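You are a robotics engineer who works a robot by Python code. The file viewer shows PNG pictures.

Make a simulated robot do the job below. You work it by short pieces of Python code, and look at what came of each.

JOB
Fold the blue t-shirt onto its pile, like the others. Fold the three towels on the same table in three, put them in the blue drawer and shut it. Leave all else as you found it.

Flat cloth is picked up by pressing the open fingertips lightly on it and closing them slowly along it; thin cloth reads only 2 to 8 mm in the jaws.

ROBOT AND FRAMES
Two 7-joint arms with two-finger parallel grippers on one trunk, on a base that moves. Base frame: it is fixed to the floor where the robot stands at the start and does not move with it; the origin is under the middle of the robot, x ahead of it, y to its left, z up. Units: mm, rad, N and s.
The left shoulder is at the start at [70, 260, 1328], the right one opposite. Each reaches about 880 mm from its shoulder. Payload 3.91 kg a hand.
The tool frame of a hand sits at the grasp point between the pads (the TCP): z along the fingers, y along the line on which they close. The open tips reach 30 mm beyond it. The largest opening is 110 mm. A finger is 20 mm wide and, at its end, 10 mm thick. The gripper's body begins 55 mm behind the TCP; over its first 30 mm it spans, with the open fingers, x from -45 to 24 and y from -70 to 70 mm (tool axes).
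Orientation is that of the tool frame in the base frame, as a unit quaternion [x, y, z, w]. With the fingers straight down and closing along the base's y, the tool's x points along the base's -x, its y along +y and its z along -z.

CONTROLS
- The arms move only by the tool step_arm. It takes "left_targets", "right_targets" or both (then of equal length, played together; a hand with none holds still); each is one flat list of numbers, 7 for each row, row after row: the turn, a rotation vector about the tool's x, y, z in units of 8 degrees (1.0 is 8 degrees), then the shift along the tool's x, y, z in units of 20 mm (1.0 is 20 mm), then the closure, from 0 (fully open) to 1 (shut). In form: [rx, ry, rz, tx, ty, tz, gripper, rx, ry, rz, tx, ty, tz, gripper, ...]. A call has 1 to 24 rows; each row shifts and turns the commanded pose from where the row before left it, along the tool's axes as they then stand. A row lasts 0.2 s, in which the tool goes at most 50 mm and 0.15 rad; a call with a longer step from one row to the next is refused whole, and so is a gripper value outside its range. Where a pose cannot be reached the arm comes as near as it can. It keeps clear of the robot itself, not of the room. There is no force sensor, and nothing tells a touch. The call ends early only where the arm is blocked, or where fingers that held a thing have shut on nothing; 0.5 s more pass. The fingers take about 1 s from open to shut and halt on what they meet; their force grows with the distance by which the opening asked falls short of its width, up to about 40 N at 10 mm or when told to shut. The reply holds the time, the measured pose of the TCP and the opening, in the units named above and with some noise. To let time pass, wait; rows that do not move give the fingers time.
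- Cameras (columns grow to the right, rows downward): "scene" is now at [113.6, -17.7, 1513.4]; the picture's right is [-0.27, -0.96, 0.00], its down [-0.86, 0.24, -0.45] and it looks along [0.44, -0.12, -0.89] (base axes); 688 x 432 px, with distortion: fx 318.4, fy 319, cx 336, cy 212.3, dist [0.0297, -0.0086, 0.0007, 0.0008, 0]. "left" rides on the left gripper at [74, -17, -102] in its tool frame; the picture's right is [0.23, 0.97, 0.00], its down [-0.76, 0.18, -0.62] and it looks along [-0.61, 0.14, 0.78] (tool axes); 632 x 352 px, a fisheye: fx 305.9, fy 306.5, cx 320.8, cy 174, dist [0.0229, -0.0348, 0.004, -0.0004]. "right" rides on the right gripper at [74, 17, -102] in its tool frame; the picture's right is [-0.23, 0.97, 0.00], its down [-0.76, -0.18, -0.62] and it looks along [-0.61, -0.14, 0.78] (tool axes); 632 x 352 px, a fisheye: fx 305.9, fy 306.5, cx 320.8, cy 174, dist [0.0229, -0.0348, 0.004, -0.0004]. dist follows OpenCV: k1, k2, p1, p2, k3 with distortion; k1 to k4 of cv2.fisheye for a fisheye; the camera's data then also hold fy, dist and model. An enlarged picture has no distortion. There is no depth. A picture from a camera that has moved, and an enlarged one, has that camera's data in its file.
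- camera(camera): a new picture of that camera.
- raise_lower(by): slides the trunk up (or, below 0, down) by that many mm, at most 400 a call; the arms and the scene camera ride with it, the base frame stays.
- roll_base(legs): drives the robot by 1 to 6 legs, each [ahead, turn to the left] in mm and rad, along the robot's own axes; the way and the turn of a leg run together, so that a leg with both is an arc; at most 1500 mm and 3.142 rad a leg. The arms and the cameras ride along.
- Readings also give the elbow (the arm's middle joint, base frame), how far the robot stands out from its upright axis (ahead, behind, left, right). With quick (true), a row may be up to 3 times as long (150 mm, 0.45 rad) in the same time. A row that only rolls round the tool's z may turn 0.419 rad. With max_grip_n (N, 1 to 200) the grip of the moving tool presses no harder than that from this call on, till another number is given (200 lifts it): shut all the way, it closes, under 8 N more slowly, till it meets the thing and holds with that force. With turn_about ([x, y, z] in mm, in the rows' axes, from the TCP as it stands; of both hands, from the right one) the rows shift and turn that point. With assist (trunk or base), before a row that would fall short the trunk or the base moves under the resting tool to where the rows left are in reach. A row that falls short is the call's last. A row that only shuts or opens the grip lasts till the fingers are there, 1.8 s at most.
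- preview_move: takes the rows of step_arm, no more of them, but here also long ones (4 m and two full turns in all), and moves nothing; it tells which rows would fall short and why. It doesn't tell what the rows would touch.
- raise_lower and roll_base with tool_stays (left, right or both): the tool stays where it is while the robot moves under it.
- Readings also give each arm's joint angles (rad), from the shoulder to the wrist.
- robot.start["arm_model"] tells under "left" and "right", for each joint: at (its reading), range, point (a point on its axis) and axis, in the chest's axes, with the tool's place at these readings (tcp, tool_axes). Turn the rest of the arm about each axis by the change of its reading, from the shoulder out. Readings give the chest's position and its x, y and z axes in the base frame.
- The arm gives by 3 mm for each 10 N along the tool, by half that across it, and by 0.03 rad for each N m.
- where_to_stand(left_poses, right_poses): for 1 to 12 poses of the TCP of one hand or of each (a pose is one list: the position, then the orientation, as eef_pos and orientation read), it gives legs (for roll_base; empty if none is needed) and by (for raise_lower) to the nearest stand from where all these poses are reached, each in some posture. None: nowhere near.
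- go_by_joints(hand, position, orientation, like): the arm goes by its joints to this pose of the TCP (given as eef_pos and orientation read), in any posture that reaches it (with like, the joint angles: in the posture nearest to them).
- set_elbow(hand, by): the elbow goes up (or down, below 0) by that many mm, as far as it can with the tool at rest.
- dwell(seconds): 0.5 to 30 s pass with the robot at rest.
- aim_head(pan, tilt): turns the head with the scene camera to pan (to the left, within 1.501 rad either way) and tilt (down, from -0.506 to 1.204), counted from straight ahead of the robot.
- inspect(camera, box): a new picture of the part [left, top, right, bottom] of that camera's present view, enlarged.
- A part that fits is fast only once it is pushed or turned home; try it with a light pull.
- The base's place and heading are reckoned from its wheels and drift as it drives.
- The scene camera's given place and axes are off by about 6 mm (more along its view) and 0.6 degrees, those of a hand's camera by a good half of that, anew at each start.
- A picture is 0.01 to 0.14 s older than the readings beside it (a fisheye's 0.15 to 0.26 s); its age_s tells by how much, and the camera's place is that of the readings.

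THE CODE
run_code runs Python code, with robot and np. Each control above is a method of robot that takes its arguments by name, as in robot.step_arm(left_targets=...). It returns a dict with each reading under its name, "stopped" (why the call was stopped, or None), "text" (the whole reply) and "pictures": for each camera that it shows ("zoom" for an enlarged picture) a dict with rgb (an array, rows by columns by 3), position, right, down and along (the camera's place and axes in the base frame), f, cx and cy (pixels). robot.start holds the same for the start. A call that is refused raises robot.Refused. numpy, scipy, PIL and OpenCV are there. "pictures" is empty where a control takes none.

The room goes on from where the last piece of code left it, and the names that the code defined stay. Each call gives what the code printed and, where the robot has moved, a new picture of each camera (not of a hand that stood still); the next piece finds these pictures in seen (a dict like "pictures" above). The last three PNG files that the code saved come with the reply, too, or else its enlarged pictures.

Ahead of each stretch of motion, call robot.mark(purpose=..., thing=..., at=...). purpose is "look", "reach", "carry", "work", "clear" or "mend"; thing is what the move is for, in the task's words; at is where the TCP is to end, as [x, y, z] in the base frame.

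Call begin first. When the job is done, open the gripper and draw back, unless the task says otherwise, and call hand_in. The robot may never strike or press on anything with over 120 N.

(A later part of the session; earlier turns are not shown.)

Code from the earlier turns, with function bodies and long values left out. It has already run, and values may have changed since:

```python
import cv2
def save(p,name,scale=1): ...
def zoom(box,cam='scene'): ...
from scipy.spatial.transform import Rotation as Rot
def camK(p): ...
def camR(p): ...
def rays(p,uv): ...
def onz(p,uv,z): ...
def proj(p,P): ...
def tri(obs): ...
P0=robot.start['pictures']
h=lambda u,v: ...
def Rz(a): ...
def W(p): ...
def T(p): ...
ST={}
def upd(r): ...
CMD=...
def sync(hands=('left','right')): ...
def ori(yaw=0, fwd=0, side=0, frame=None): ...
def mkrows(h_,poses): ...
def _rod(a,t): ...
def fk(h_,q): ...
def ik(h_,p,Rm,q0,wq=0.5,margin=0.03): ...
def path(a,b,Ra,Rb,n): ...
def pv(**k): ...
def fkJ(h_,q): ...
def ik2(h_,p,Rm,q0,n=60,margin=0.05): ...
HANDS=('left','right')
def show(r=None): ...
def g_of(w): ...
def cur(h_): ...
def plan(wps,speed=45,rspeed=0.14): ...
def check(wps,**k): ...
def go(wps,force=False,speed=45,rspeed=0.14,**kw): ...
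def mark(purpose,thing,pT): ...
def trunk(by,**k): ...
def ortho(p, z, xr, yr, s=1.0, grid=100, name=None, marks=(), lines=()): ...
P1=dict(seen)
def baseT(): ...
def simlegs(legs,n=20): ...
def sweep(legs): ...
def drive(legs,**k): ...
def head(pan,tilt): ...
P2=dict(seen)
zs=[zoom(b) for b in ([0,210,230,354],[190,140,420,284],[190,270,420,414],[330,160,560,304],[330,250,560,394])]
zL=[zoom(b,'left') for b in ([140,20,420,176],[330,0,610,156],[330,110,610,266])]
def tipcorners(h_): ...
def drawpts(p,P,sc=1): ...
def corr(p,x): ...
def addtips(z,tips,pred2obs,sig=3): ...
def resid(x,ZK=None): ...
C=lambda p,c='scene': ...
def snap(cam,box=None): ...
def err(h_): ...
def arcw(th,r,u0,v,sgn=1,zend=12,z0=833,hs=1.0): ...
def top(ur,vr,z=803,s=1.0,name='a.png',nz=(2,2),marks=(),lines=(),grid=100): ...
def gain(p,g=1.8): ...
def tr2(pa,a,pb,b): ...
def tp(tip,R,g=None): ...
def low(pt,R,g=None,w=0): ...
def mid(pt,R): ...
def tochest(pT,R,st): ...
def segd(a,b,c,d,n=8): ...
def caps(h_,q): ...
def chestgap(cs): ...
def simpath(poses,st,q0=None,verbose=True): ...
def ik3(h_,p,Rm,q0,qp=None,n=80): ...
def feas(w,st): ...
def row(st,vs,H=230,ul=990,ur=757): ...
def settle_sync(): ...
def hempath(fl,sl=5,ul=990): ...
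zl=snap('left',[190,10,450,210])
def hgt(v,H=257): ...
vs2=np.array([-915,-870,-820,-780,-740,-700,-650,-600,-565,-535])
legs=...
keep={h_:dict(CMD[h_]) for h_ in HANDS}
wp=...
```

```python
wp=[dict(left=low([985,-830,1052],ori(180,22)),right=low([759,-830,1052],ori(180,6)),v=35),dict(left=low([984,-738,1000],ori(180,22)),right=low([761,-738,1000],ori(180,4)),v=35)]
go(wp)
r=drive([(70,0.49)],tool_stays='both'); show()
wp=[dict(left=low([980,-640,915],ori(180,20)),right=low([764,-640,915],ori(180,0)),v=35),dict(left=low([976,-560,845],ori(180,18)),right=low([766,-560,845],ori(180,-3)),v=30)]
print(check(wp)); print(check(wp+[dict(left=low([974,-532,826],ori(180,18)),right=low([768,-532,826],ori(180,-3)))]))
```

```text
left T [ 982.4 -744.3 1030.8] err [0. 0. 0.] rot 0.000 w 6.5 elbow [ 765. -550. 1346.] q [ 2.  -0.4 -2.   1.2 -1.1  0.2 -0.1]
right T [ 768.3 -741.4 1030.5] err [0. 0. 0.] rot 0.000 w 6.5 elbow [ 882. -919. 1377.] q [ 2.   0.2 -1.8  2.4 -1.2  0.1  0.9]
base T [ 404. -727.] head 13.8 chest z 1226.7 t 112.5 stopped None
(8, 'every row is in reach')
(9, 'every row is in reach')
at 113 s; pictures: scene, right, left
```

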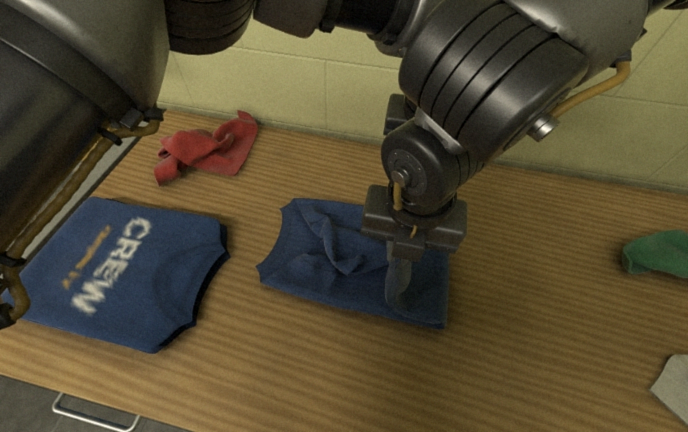

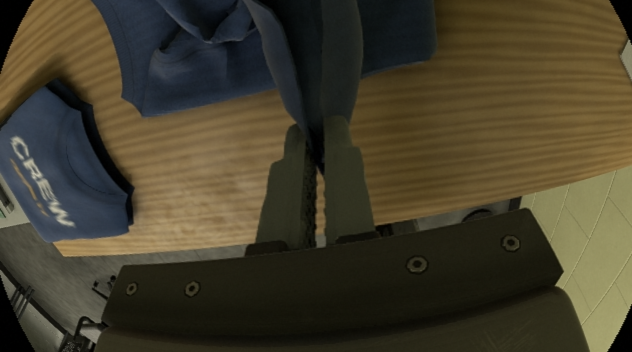

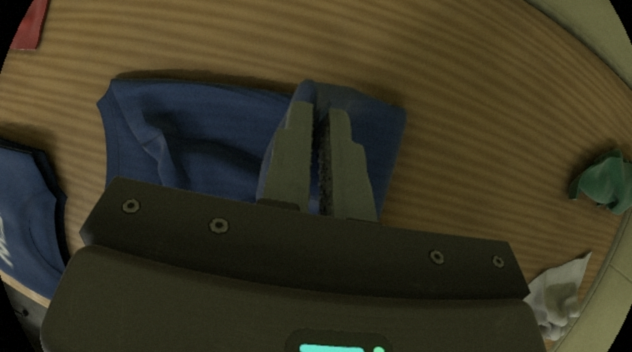

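```python
r=robot.camera(camera='scene'); print([k for k in r])
ps,_=top((650,1100),(-950,-380),s=1.6,grid=50)
_=ortho(C(seen['right'],'right'),803,(650,1100),(-950,-380),s=1.6,name='b.png',grid=50)
p=seen['right']; print(T(p['position']), T(np.array(ST['right_eef_pos'])+Rot.from_quat(ST['right_orientation']).apply([74,17,-102])))
```

```text
['stopped', 'text', 'taken', 'pictures']
[ 834.8 -759.  1136.7] [ 834.9 -759.1 1137.4]
at 113 s; pictures: a.png, b.png
```

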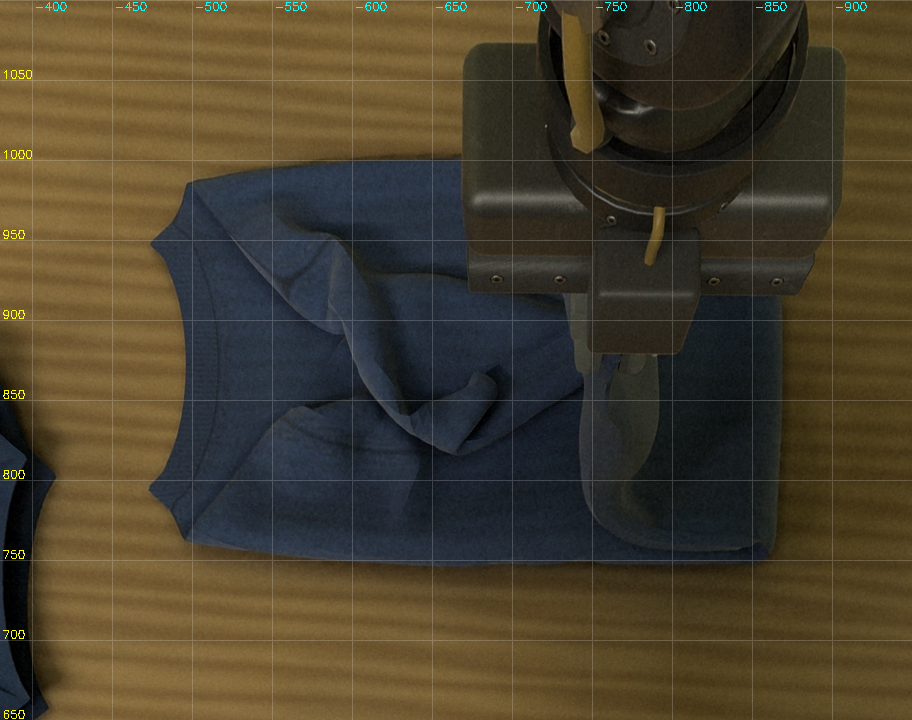

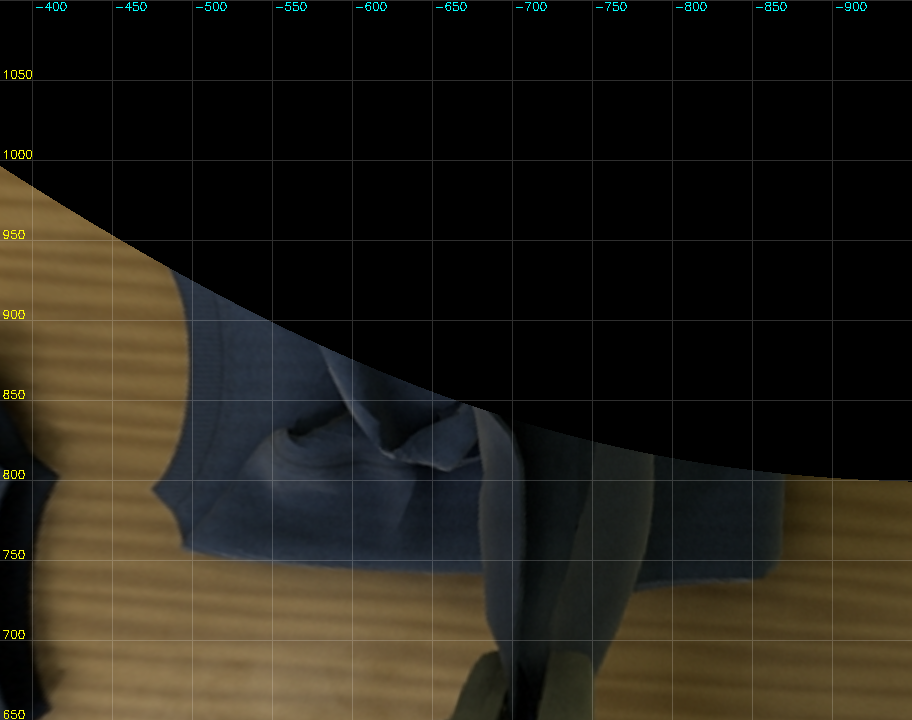

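```python
wp=[dict(left=low([983,-648,925],ori(180,20)),right=low([761,-648,925],ori(180,0)),v=35),dict(left=low([982,-566,850],ori(180,18)),right=low([762,-566,850],ori(180,-3)),v=30),dict(left=low([982,-542,824],ori(180,18)),right=low([762,-542,822],ori(180,-3)),v=18)]
go(wp); show()
_=ortho(C(seen['right'],'right'),810,(700,900),(-640,-440),s=3,name='b.png',grid=20)
_=ortho(C(seen['left'],'left'),810,(900,1100),(-640,-440),s=3,name='a.png',grid=20)
```

```text
left T [ 982.2 -542.8  855. ] err [-0.  -0.8 -0.6] rot 0.005 w 6.5 elbow [ 787. -378. 1234.] q [ 1.6  0.  -2.2  1.4 -0.9 -0.1 -0.4]
right T [ 754.  -543.1  852.3] err [ 0.4 -1.1 -0.2] rot 0.006 w 6.5 elbow [ 843. -740. 1221.] q [ 1.6 -0.3 -2.   1.6 -1.1  0.1  0.6]
base T [ 404. -727.] head 13.8 chest z 1227.2 t 116.2 stopped None
at 117 s; pictures: scene, right, left, b.png, a.png
```

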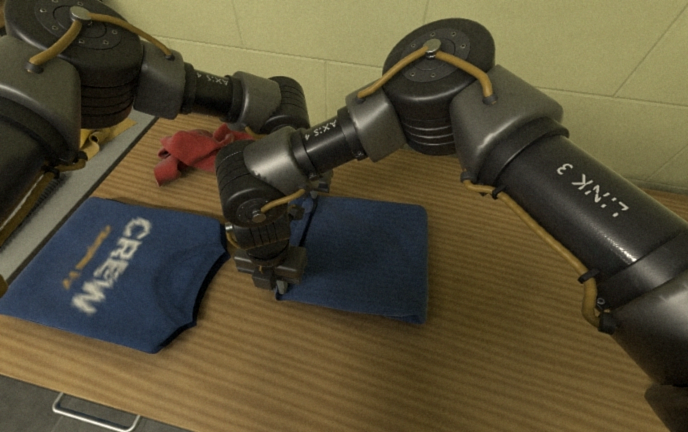

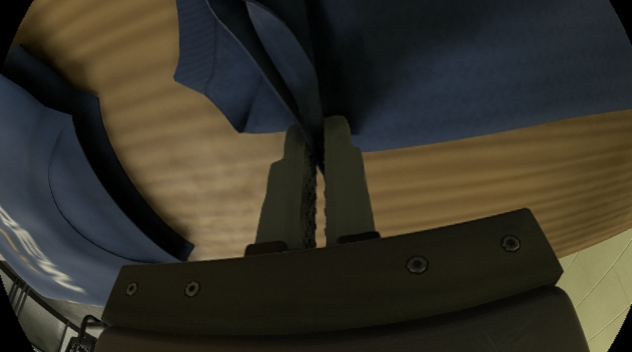

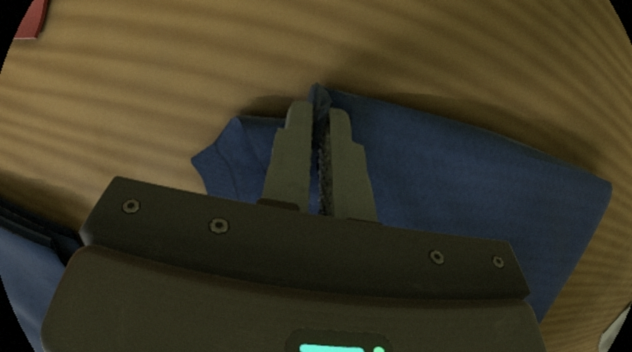

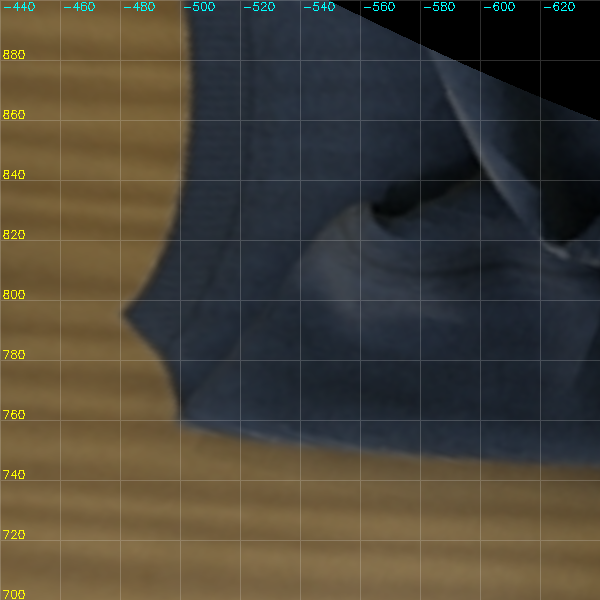

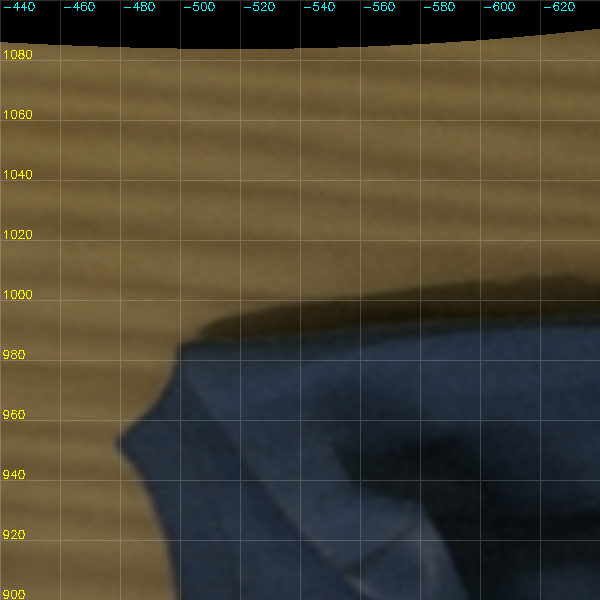

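```python
mark('clear','blue t-shirt',[760,-600,950])
pl,pr=cur('left')[0],cur('right')[0]
wp=[dict(left=(pl+[0,24,0],None,g_of(40)),right=(pr+[0,24,0],None,g_of(40)),n=3),
    dict(left=(pl+[0,36,14],None,g_of(40)),right=(pr+[0,34,14],None,g_of(40)),n=1),
    dict(left=(pl+[-5,50,70],None,g_of(50)),right=(pr+[0,20,70],None,g_of(50)),n=2),
    dict(left=([900,-330,960],ori(-130,5),g_of(54)),right=([800,-720,960],ori(180,0),g_of(54)))]
print(check(wp)); go(wp); show()
ps,_=top((650,1100),(-950,-380),s=1.6,grid=50,z=808)
save(gain(zoom([230,170,450,340])),'b.png',1.4)
```

```text
(13, 'every row is in reach')
left T [ 900.3 -331.2  960.7] err [ 0.3 -1.2  0.7] rot 0.007 w 53.0 elbow [ 690. -207. 1303.] q [ 1.8  0.6 -2.1  1.7 -1.1  0.1  0.1]
right T [ 799.6 -721.6  960.6] err [-0.4 -1.6  0.6] rot 0.004 w 53.0 elbow [ 902. -914. 1314.] q [ 1.8  0.2 -1.9  2.2 -1.2  0.   0.7]
base T [ 404. -727.] head 13.8 chest z 1226.9 t 122.0 stopped None
at 122 s; pictures: scene, right, left, a.png, b.png
```

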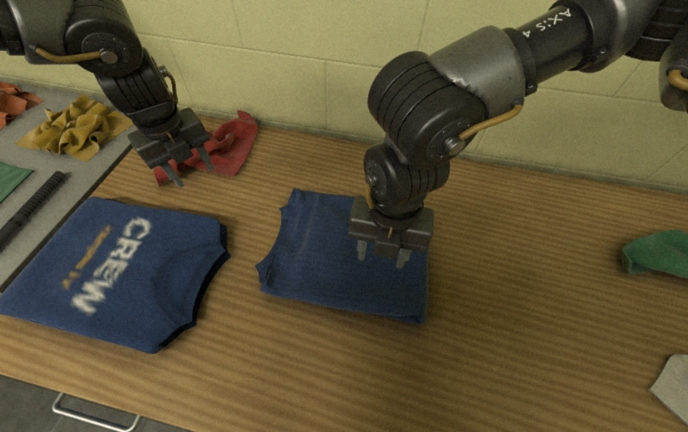

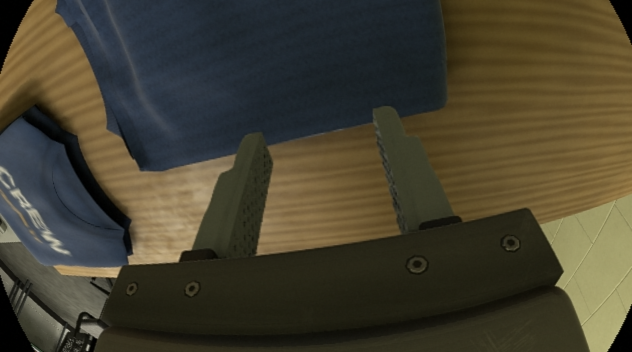

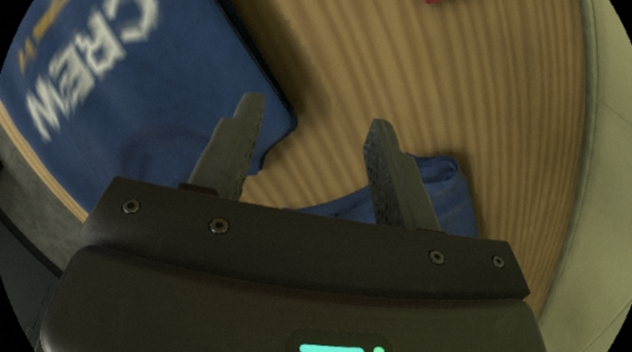

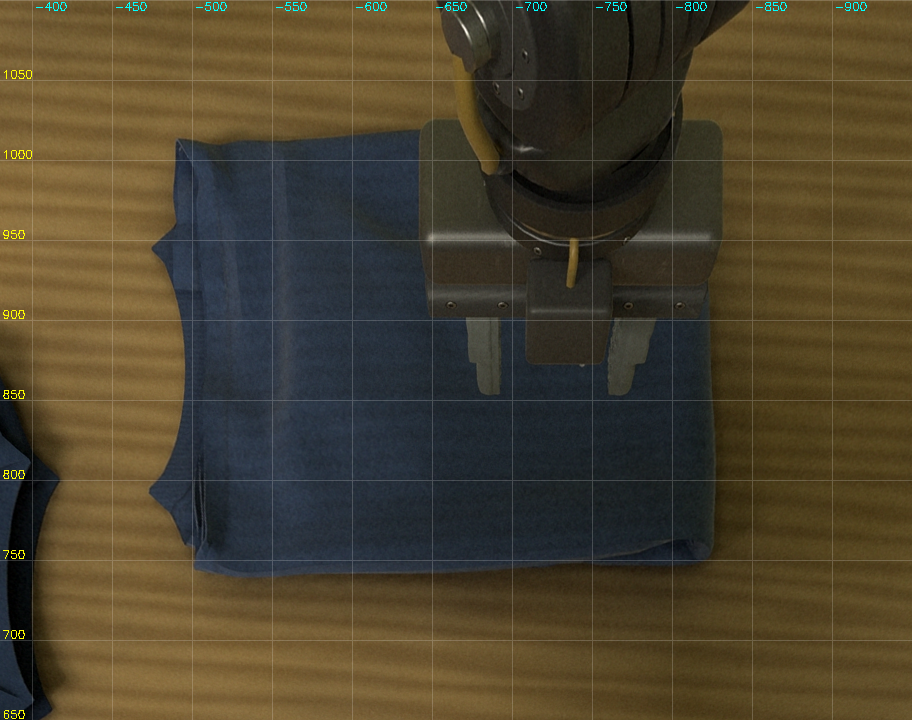

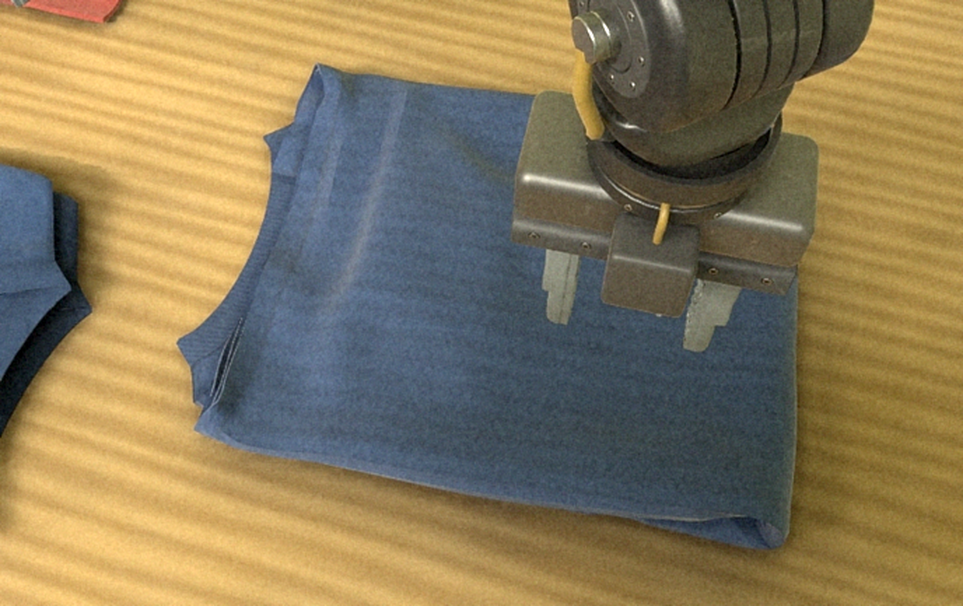

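```python
P3=dict(seen)
pl_,pr_=C(P1['left'],'left'),C(P1['right'],'right')
for a,b in (((158,38),(487,42)),((158,97),(487,101)),((158,38),(487,101)),((158,97),(487,42))):
    X,e=tri([(pl_,a),(pr_,b)]); print('column',X,np.round(e,1))
zA=snap('scene',[0,190,240,360]); save(gain(zA,1.5),'a.png',1.7)
zP=C(zs[0]); save(gain(zP,1.5),'b.png',1.7)
print(zA['rgb'].shape)
```

```text
column [-238.8    1.4  -83.9] [2.2 2.3]
column [ 35.8  -0.5 445. ] [2.4 2.5]
column [-65.5 109.1 251.3] [2.8 2.6]
column [ -63.8 -108.4  252. ] [1.9 2.1]
(433, 688, 3)
at 122 s; pictures: a.png, b.png
```

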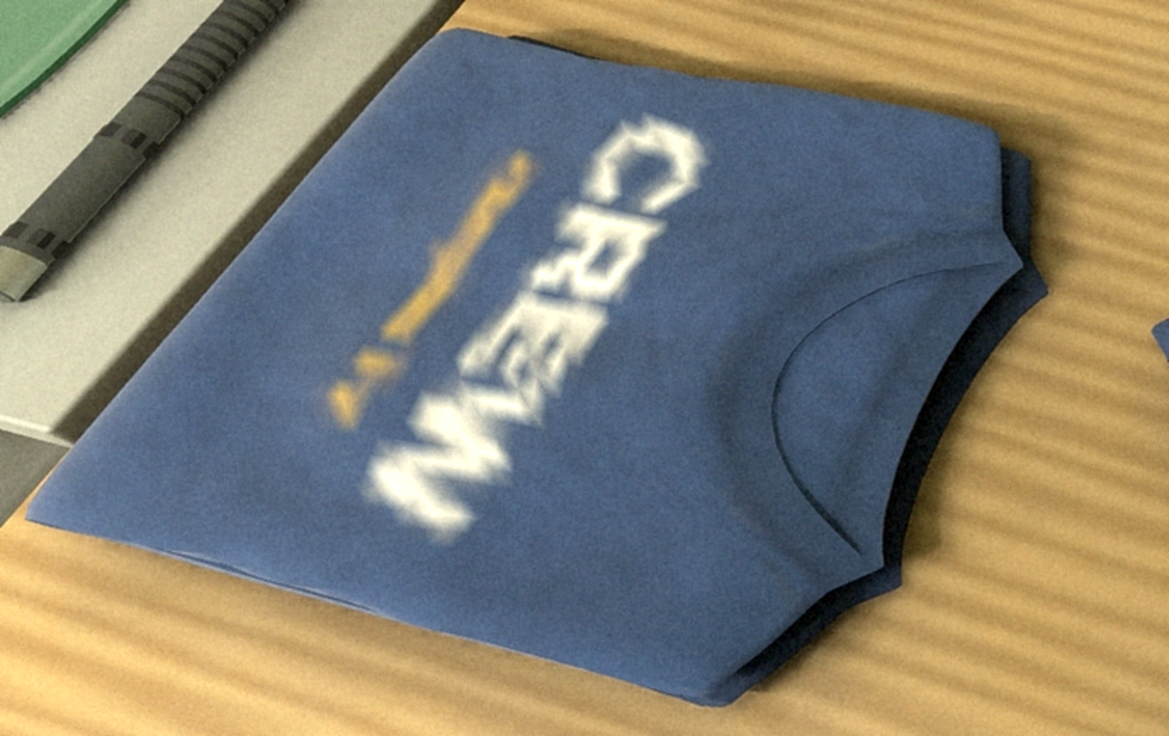

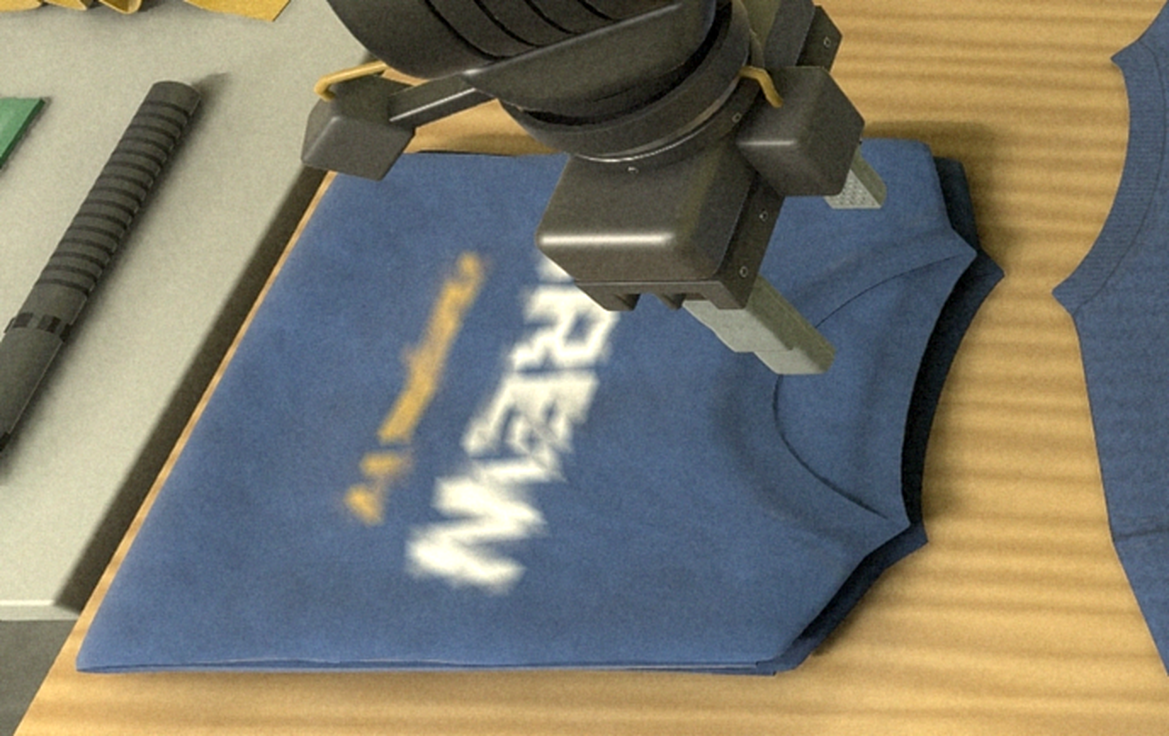

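```python
print('collar far top',tr2(zA,(1022/1.7,266/1.7),C(zl,'left') if False else C(zoom_old:=zL[1],'left'),proj(zL[1],onz(P2['left'],[(447,25)],800))[0]) if False else '')
views=[C(P0['scene']),C(P1['scene']),zA,C(P3['left'],'left')]
for z in range(815,870,5):
    ims=[cv2.GaussianBlur(cv2.cvtColor(ortho(v_,z,(640,800),(-260,-130),s=1,grid=0),cv2.COLOR_RGB2GRAY).astype(np.float32),(0,0),2) for v_ in views]
    print(z,[round(float(np.corrcoef(ims[2].ravel(),ims[i].ravel())[0,1]),2) for i in (0,1,3)])
for z in (835,):
    _=ortho([C(P3['scene']),zA],z,(540,940),(-460,20),s=2,grid=50,name='a.png')
```

```text
collar far top 
815 [-0.04, -0.04, 0.43]
820 [0.15, 0.13, 0.45]
825 [0.37, 0.32, 0.55]
830 [0.6, 0.55, 0.74]
835 [0.78, 0.76, 0.8]
840 [0.74, 0.83, 0.63]
845 [0.53, 0.69, 0.5]
850 [0.31, 0.44, 0.45]
855 [0.15, 0.23, 0.38]
860 [0.02, 0.09, 0.29]
865 [-0.06, -0.0, 0.22]
at 122 s; pictures: a.png
```

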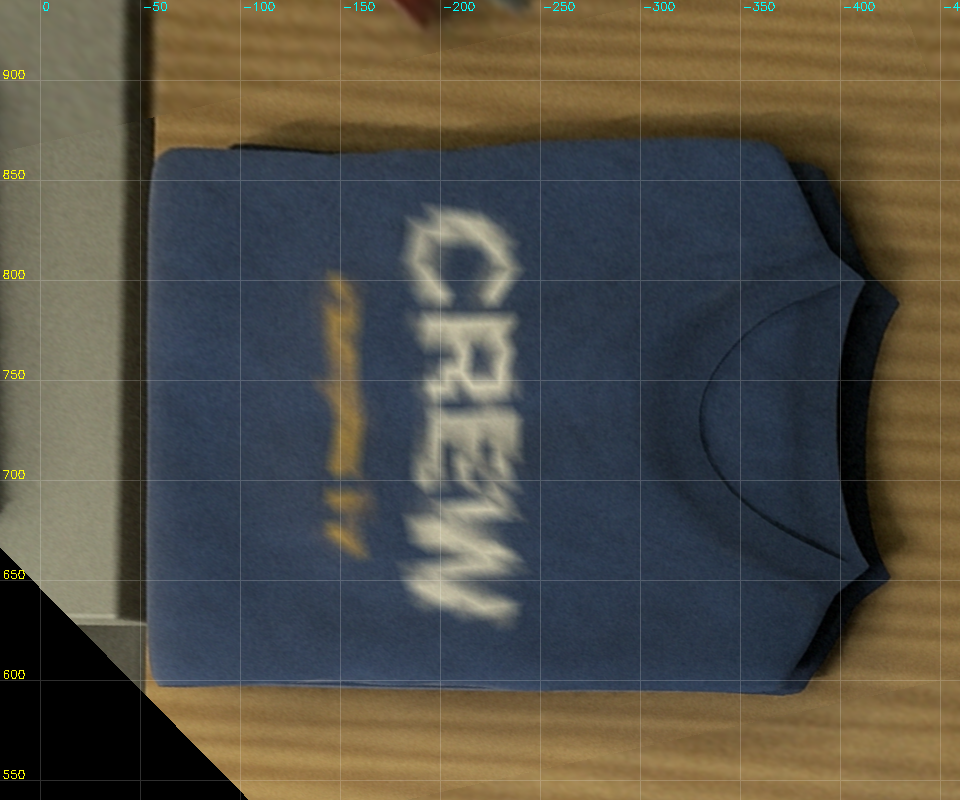

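```python
def caps(h_,q):
    p,R,pts=fk(h_,q); X,Y,Z=R.T
    return [(pts[2],pts[3],60),(pts[3],pts[4],48),(pts[4],pts[5],48),(pts[5],p-100*Z,42),(p-102*Z,p-110*Z+80*X,20),(p-100*Z,p-105*Z-50*X,22),(p-80*Z-10*X-45*Y,p-80*Z-10*X+45*Y,35)]
def colgap(st):
    u,v,hd,_=st; a=np.radians(hd); return 505-(u-65*np.cos(a)+110*abs(np.sin(a)))
def ev(w,st):
    E,gap,cg,q=feas(w,st); return ('%3d/%3d'%(gap,cg) if E<2 else '   .   ')
pick=lambda f,fl=None:dict(left=tp([772,-512,806],ori(0,f if fl is None else fl,-8)),right=tp([968,-512,806],ori(180,f,-8)))
up=lambda f:dict(left=tp([772,-600,1150],ori(0,f,0)),right=tp([968,-600,1150],ori(180,f,0)))
for st in [(404,-727,20,1227),(404,-727,28,1227),(404,-727,36,1227),(350,-748,30,1227),(404,-727,30,1290)]:
    print(st,round(colgap(st)),[ev(pick(f),st) for f in (0,8,15,22)],[ev(up(f),st) for f in (0,15)])
def drape(v,z,side,f=0): return dict(left=tp([629,v,z],ori(0,f,side)),right=tp([825,v,z],ori(180,f,side)))
for st in [(404,-727,55,1227),(404,-727,62,1290),(390,-640,50,1290),(390,-640,60,1290),(360,-600,50,1290),(360,-600,58,1227),(330,-560,45,1290),(390,-560,55,1290)]:
    print(st,round(colgap(st)),[ev(drape(*a),st) for a in ((-40,1150,20),(-40,1150,40),(-200,1000,30),(-352,860,20),(-352,860,40))])
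```

```text
(404, -727, 20, 1227) 124 ['   .   ', '   .   ', ' 58/ 11', ' 62/ 12'] ['   .   ', '   .   ']
(404, -727, 28, 1227) 107 [' 51/ 31', ' 53/ 34', ' 58/ 35', ' 62/ 33'] ['   .   ', '   .   ']
(404, -727, 36, 1227) 89 [' 52/ 43', ' 53/ 48', ' 58/ 53', ' 62/ 51'] [' 52/  7', '   .   ']
(350, -748, 30, 1227) 156 ['   .   ', ' 42/ 19', ' 58/ 29', ' 62/ 32'] [' 48/ 14', ' 58/ 28']
(404, -727, 30, 1290) 102 [' 51/ 28', ' 53/ 34', ' 58/ 35', ' 62/ 33'] ['   .   ', '   .   ']
(404, -727, 55, 1227) 48 ['   .   ', ' 51/ 17', ' 52/ 44', ' 52/ 27', '   .   ']
(404, -727, 62, 1290) 34 ['   .   ', ' 52/ 41', ' 52/ 33', ' 52/ 17', '   .   ']
(390, -640, 50, 1290) 73 ['   .   ', ' 52/ 48', ' 52/ 31', '   .   ', '   .   ']
(390, -640, 60, 1290) 52 [' 52/ 41', ' 52/ 31', ' 52/ 17', '   .   ', '   .   ']
(360, -600, 50, 1290) 103 [' 51/ 21', ' 52/ 35', ' 52/ 18', '   .   ', '   .   ']
(360, -600, 58, 1227) 86 [' 52/ 29', ' 52/ 18', ' 52/  5', '   .   ', '   .   ']
(330, -560, 45, 1290) 143 [' 51/ 22', ' 52/ 30', ' 52/ 13', '   .   ', '   .   ']
(390, -560, 55, 1290) 62 [' 52/ 46', ' 52/ 24', '   .   ', '   .   ', '   .   ']
at 122 s; pictures: none, as the robot has not moved
```

```python
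mark('reach','blue t-shirt (shoulders)',[772,-508,836])
drive([(0,np.radians(20))]); show()
RLs,RRs=ori(0,5,-8),ori(180,5,-8)
wp=[dict(left=tp([760,-400,900],ori(-50,3,-4),g_of(56)),right=tp([930,-540,900],ori(180,3,-4),g_of(56))),dict(left=tp([772,-509,845],RLs),right=tp([967,-507,845],RRs))]
print(check(wp))
rest=[dict(left=tp([772,-509,806],RLs),right=tp([967,-507,806],RRs)),dict(left=tp([772,-534,808],RLs),right=tp([967,-532,808],RRs)),dict(left=tp([772,-520,950],ori(0,5,5)),right=tp([967,-520,950],ori(180,5,5))),dict(left=tp([772,-470,1080],ori(0,5,15)),right=tp([967,-470,1080],ori(180,5,15)))]
print(check(wp+rest))
go(wp); show()
zl=snap('left',[190,10,450,210]); zr=snap('right',[190,10,450,210])
_=ortho(zl,805,(720,830),(-570,-450),s=5,grid=10,name='a.png');_=ortho(zr,805,(910,1020),(-570,-450),s=5,grid=10,name='b.png')
print(T(tipcorners('left')),T(tipcorners('right')))
```

```text
left T [ 734.5 -185.6  960. ] err [0. 0. 0.] rot 0.000 w 53.0 elbow [ 495. -142. 1303.] q [ 1.8  0.6 -2.1  1.7 -1.1  0.1  0.2]
right T [ 773.6 -586.5  960.3] err [0. 0. 0.] rot 0.000 w 53.0 elbow [ 936. -733. 1314.] q [ 1.8  0.2 -1.9  2.2 -1.2  0.   0.7]
base T [ 408. -729.] head 33.4 chest z 1226.9 t 123.9 stopped None
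(15, 'every row is in reach')
(25, 'every row is in reach')
left T [ 769.7 -505.4  873.7] err [ 0.3 -0.6 -0.9] rot 0.004 w 56.1 elbow [ 639. -267. 1181.] q [ 1.5  0.1 -1.8  1.8 -1.2 -0.2  2.7]
right T [ 964.5 -503.5  874.3] err [ 0.1 -0.7 -0.3] rot 0.005 w 55.8 elbow [ 915. -680. 1240.] q [ 1.6  0.  -2.2  1.2 -1.2  0.2  0.2]
base T [ 408. -729.] head 33.4 chest z 1226.4 t 127.4 stopped None
[[ 782.1 -537.2  848.8]
 [ 762.2 -537.3  847. ]
 [ 762.1 -547.2  848.4]
 [ 782.  -547.1  850.2]
 [ 782.5 -481.7  841.2]
 [ 762.6 -481.7  839.4]
 [ 762.7 -471.8  838. ]
 [ 782.6 -471.7  839.8]] [[ 957.2 -480.   840.1]
 [ 977.1 -479.8  841.7]
 [ 977.1 -469.9  840.4]
 [ 957.2 -470.1  838.7]
 [ 957.  -535.3  847.6]
 [ 976.9 -535.1  849.3]
 [ 976.9 -545.   850.7]
 [ 957.  -545.2  849. ]]
at 127 s; pictures: scene, right, left, a.png, b.png
```

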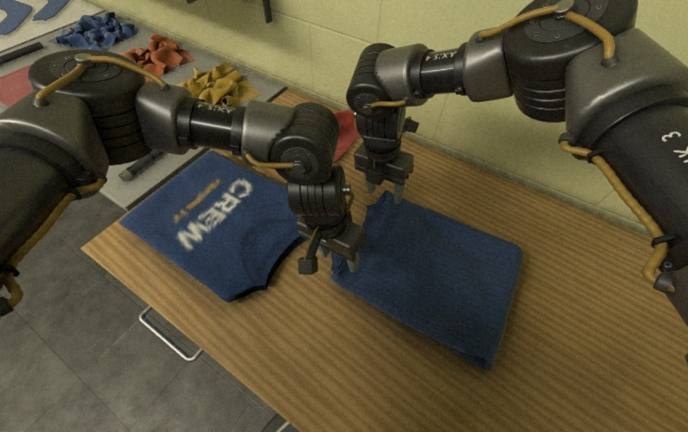

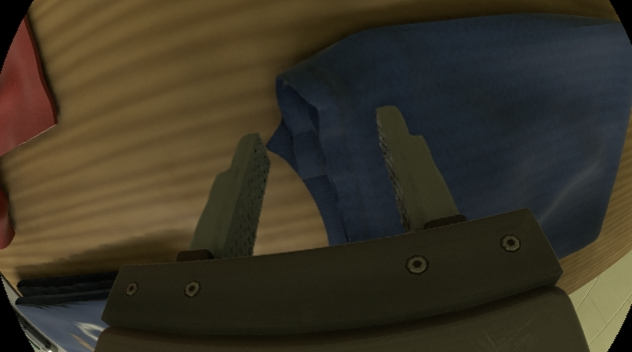

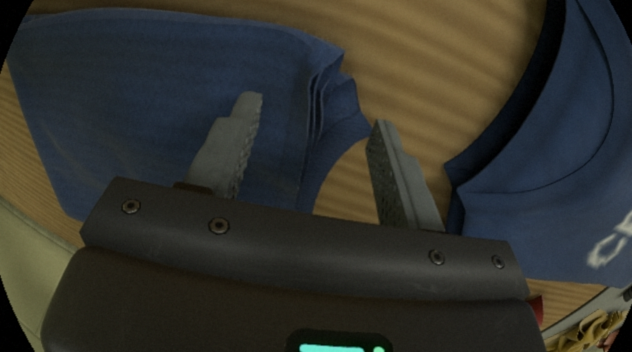

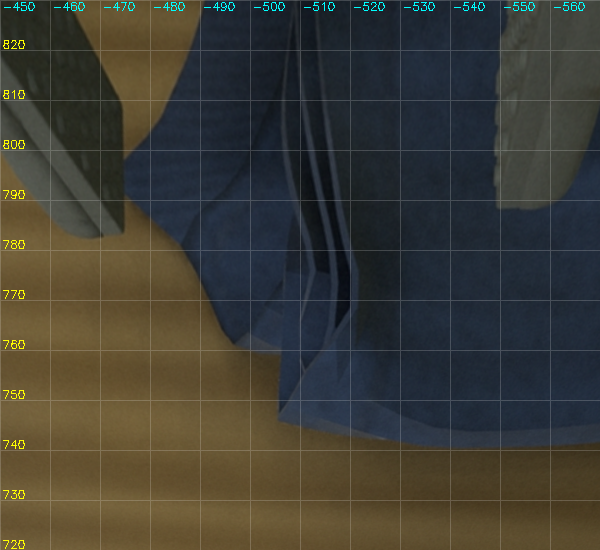

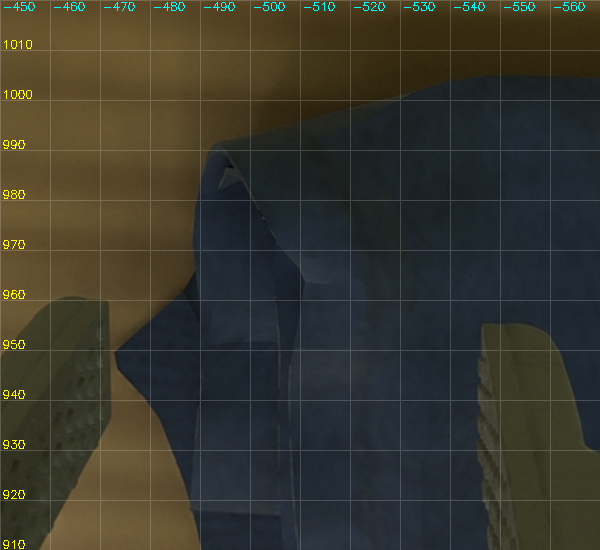

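```python
mark('work','blue t-shirt (pinch shoulders and hem)',[772,-535,838])
RLs,RRs=ori(0,0,-8),ori(180,0,-8)
go([dict(left=tp([772,-512,805.5],RLs,g_of(59)),right=tp([968,-508,805.5],RRs,g_of(59)),v=12)],force=True); show()
go([dict(left=tp([772,-531,807.5],RLs,g_of(20)),right=tp([968,-527,807.5],RRs,g_of(20)),n=7),dict(left=tp([772,-535,808.5],RLs,1),right=tp([968,-531,808.5],RRs,1)),dict(left=(None,),right=(None,),n=2)],force=True); show()
save(gain(snap('left',[200,20,460,210]),2.3),'a.png');save(gain(snap('right',[190,20,450,210]),2.5),'b.png')
```

```text
left T [ 771.9 -508.3  835.3] err [-0.1 -0.5  0.1] rot 0.004 w 59.2 elbow [ 645. -283. 1156.] q [ 1.4  0.  -1.8  1.6 -1.2 -0.1  2.6]
right T [ 968.2 -504.4  835.5] err [ 0.2 -0.5  0.3] rot 0.006 w 58.8 elbow [ 911. -676. 1206.] q [ 1.6 -0.  -2.2  1.1 -1.1  0.3  0.1]
base T [ 408. -729.] head 33.4 chest z 1226.5 t 128.7 stopped None
left T [ 772.3 -530.6  839. ] err [0.3 0.2 0.8] rot 0.006 w 7.5 elbow [ 653. -299. 1155.] q [ 1.4 -0.  -1.8  1.6 -1.2 -0.1  2.6]
right T [ 968.  -526.3  840.5] err [0.  0.6 2.3] rot 0.004 w 7.5 elbow [ 928. -698. 1215.] q [ 1.6  0.1 -2.2  1.2 -1.2  0.3  0.1]
base T [ 408. -729.] head 33.4 chest z 1226.4 t 131.3 stopped None
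at 133 s; pictures: scene, right, left, a.png, b.png
```

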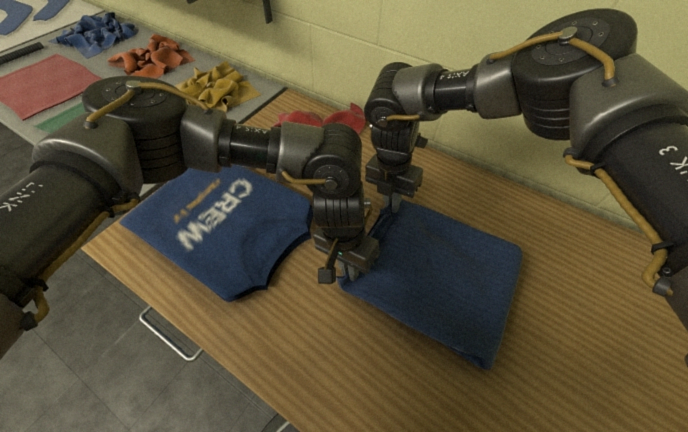

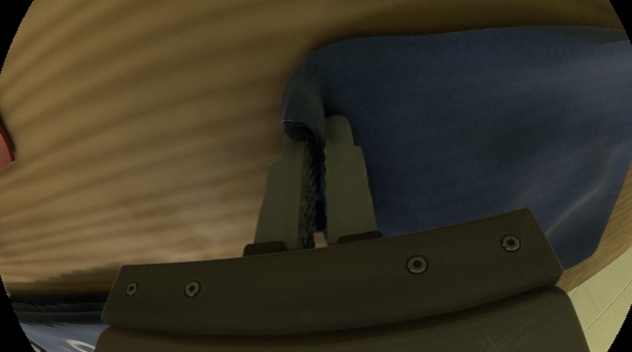

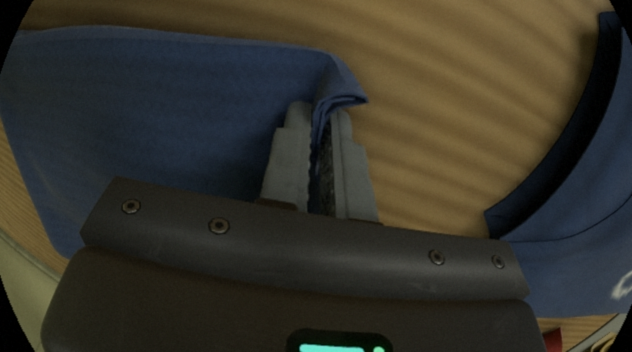

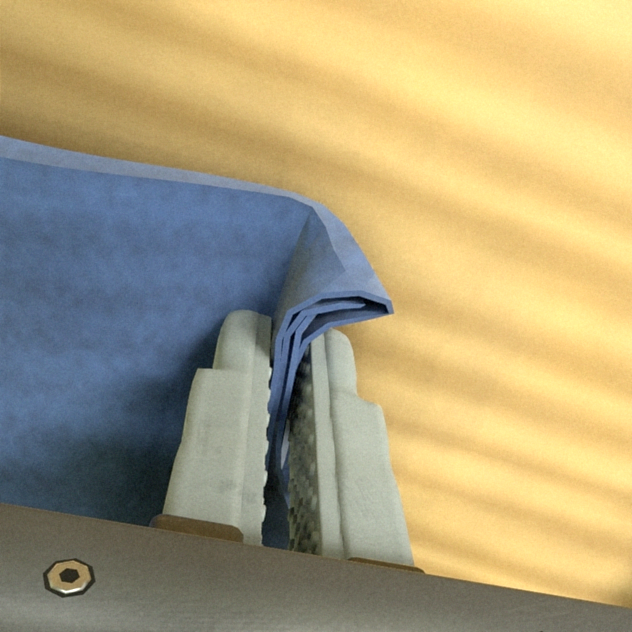

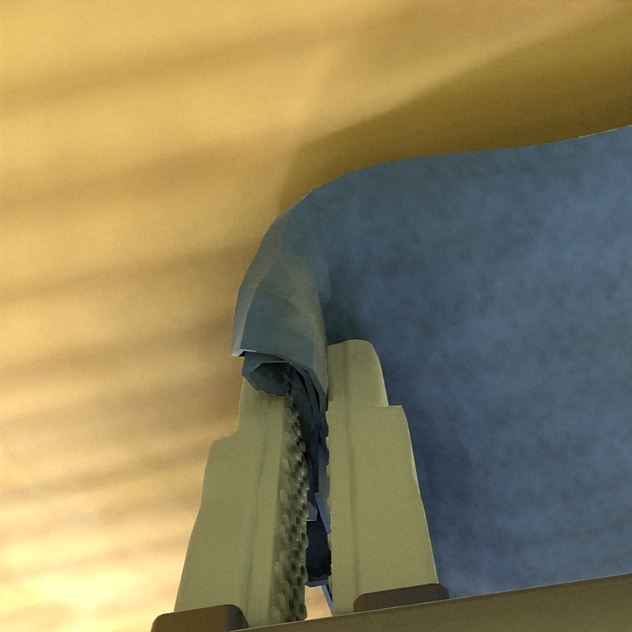

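```python
mark('carry','blue t-shirt (onto its pile)',[629,-352,885])
go([dict(left=tp([772,-536,835],ori(0,0,-6)),right=tp([968,-534,835],ori(180,0,-6)),n=2),dict(left=tp([772,-545,935],ori(0,3,4)),right=tp([968,-545,935],ori(180,3,4)),v=30)]); show()
save(gain(zoom([280,130,540,380]),1.8),'a.png',1.4)
```

```text
left T [ 771.1 -546.7  963.8] err [ 0.7  0.4 -1.1] rot 0.005 w 7.1 elbow [ 675. -361. 1312.] q [ 1.8 -0.2 -1.9  1.8 -1.2  0.1  3. ]
right T [ 967.4 -546.7  964.7] err [ 1.   0.4 -0.2] rot 0.004 w 6.5 elbow [ 963. -790. 1307.] q [ 1.8  0.3 -2.   1.6 -1.1  0.1  0.3]
base T [ 408. -729.] head 33.4 chest z 1226.9 t 136.2 stopped None
at 136 s; pictures: scene, right, left, a.png
```

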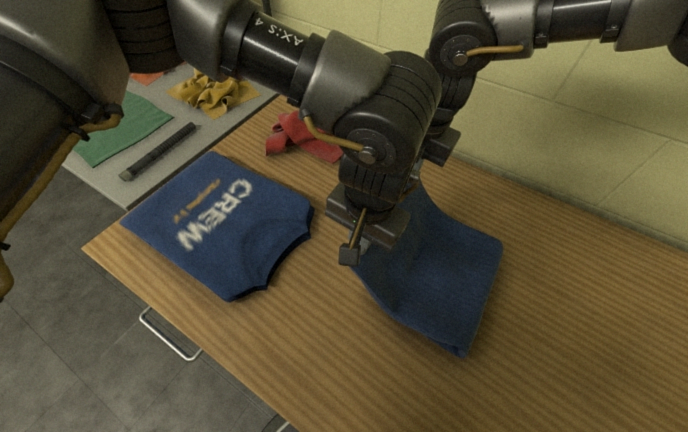

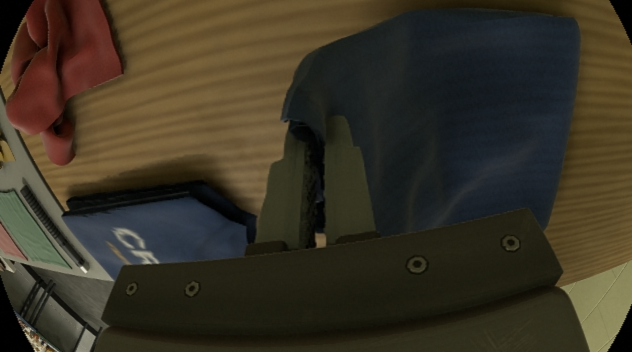

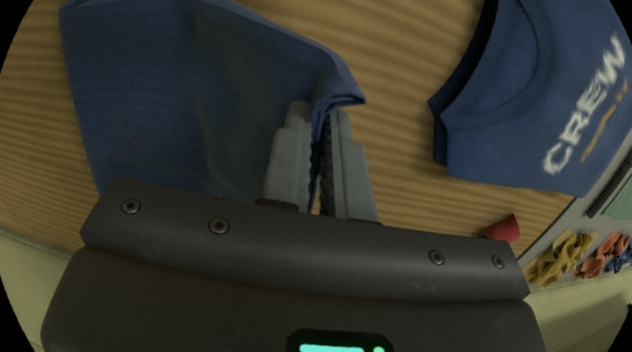

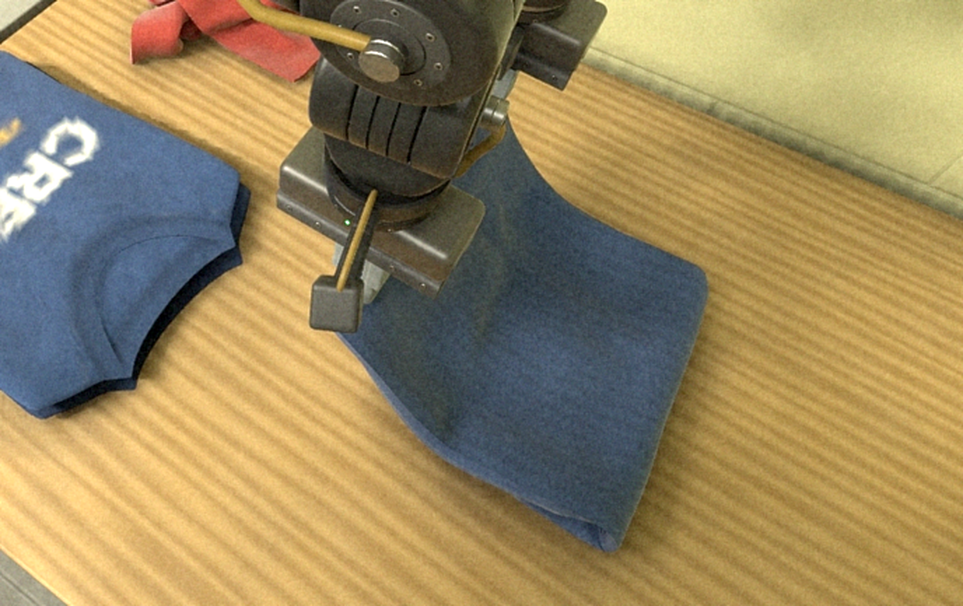

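```python
trunk(90)
wp=[dict(left=tp([772,-480,1110],ori(0,3,12)),right=tp([968,-480,1110],ori(180,3,12)),v=30),dict(left=tp([772,-430,1165],ori(0,3,20)),right=tp([968,-430,1165],ori(180,3,20)),v=30)]
print(check(wp)); go(wp); show()
for hd in (52,55,58):
    st=(408,-729,hd,1317); print(st,round(colgap(st)),[ev(drape(*a),st) for a in ((-40,1140,30),(-40,1140,40),(-40,1140,50),(-200,1000,30),(-352,860,20),(-352,860,30))])
```

```text
(7, 'every row is in reach')
left T [ 769.1 -440.9 1194.9] err [-1.4 -0.6  1.7] rot 0.008 w 6.8 elbow [ 606. -373. 1551.] q [ 2.3 -0.1 -2.   1.9 -1.2  0.4  2.9]
right T [ 965.6 -440.5 1194. ] err [-0.9 -0.2  0.8] rot 0.002 w 6.5 elbow [ 936. -771. 1456.] q [ 2.   0.3 -1.9  1.5 -1.1  0.3  0.3]
base T [ 408. -729.] head 33.4 chest z 1317.0 t 141.8 stopped None
(408, -729, 52, 1317) 50 ['   .   ', ' 51/ 12', ' 52/ 38', ' 52/ 52', ' 52/ 33', ' 51/ 14']
(408, -729, 55, 1317) 44 ['   .   ', ' 51/ 29', ' 52/ 48', ' 52/ 47', ' 52/ 29', '   .   ']
(408, -729, 58, 1317) 38 [' 51/ 16', ' 52/ 42', ' 52/ 47', ' 52/ 42', ' 52/ 24', '   .   ']
at 142 s; pictures: scene, right, left
```

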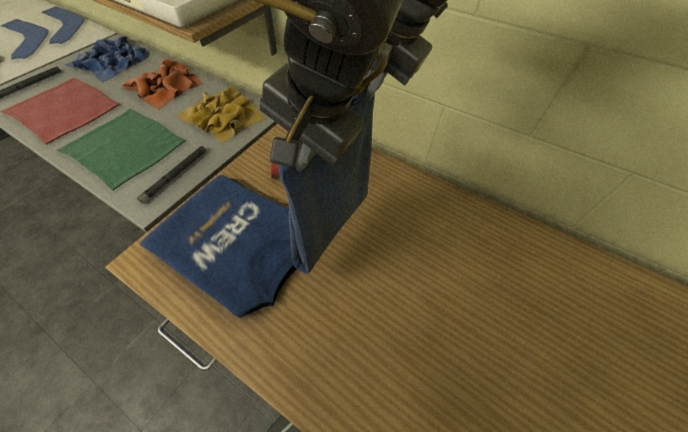

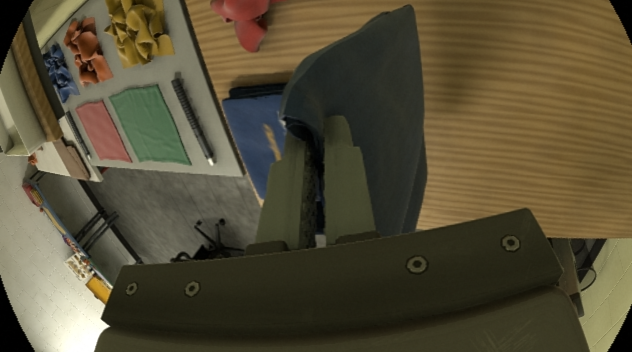

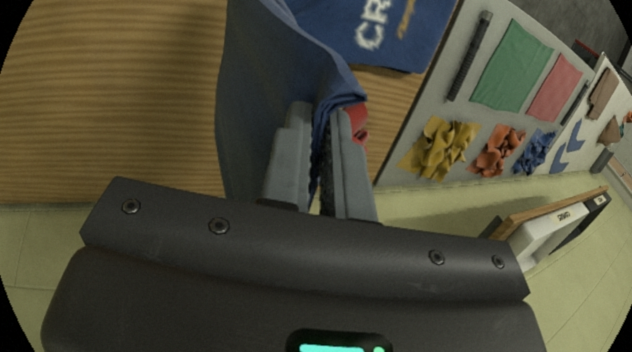

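```python
drive([(0,np.radians(20.5))]); show()
def dr(v,z,side,uc=727): return dict(left=tp([uc-98,v,z],ori(0,0,side)),right=tp([uc+98,v,z],ori(180,0,side)))
wp=[dict(**dr(-200,1165,32),v=30),dict(**dr(-45,1160,45),v=28)]
rest=[dr(-60,1125,45),dr(-200,995,35),dr(-352,862,22)]
print(check(wp),check(wp+rest))
```

```text
left T [ 645.6 -331.9 1195.1] err [0. 0. 0.] rot 0.000 w 6.8 elbow [ 469. -326. 1551.] q [ 2.3 -0.1 -2.   1.9 -1.2  0.4  2.9]
right T [ 829.7 -264.6 1194.5] err [0. 0. 0.] rot 0.000 w 6.5 elbow [ 919. -585. 1455.] q [ 2.   0.3 -1.9  1.5 -1.1  0.3  0.3]
base T [ 407. -727.] head 53.9 chest z 1317.0 t 145.0 stopped None
(10, 'every row is in reach') (21, 'every row is in reach')
at 146 s; pictures: scene, right, left
```

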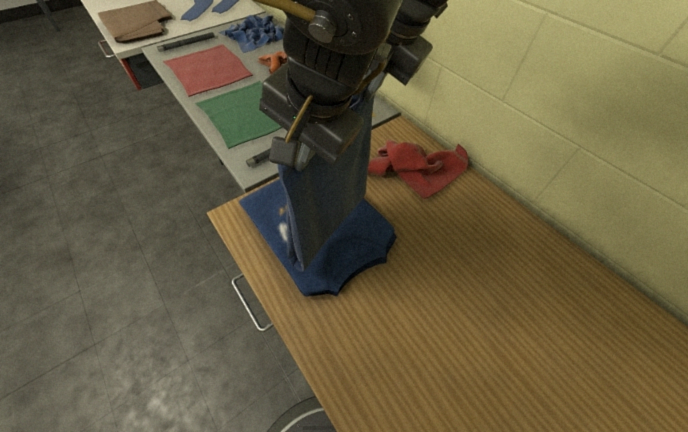

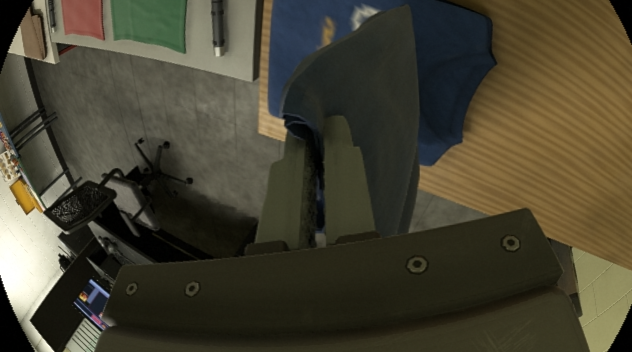

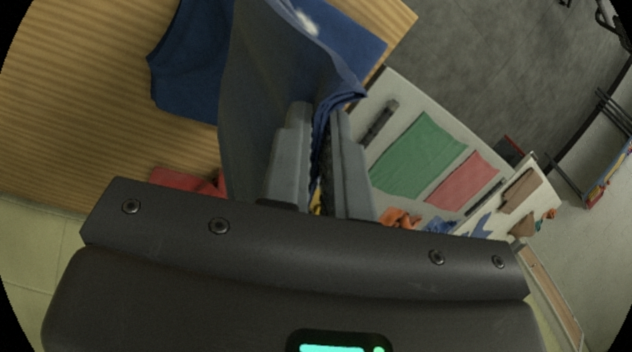

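```python
wp=[dict(**dr(-200,1165,32),v=30),dict(**dr(-50,1160,45),v=25)]
go(wp); show()
zA=snap('scene',[170,60,430,290]); save(gain(zA,1.8),'a.png',1.4)
zR_=snap('right',[260,0,540,200]); save(gain(zR_,2),'b.png',1.2)
zL_=snap('left',[100,0,400,200]); save(gain(zL_,2),'c.png',1.2)
```

```text
left T [ 629.7  -71.5 1179.8] err [ 0.7 -0.3 -1.4] rot 0.004 w 6.8 elbow [ 438. -252. 1501.] q [ 2.1  0.1 -2.4  1.6 -1.2 -0.1  2.1]
right T [ 826.3  -70.8 1180.9] err [ 1.3  0.4 -0.3] rot 0.004 w 6.5 elbow [ 839. -496. 1375.] q [ 1.8 -0.1 -1.8  0.8 -0.7  0.1  0.4]
base T [ 407. -727.] head 53.9 chest z 1316.9 t 150.1 stopped None
at 152 s; pictures: scene, right, left, a.png, b.png, c.png
```

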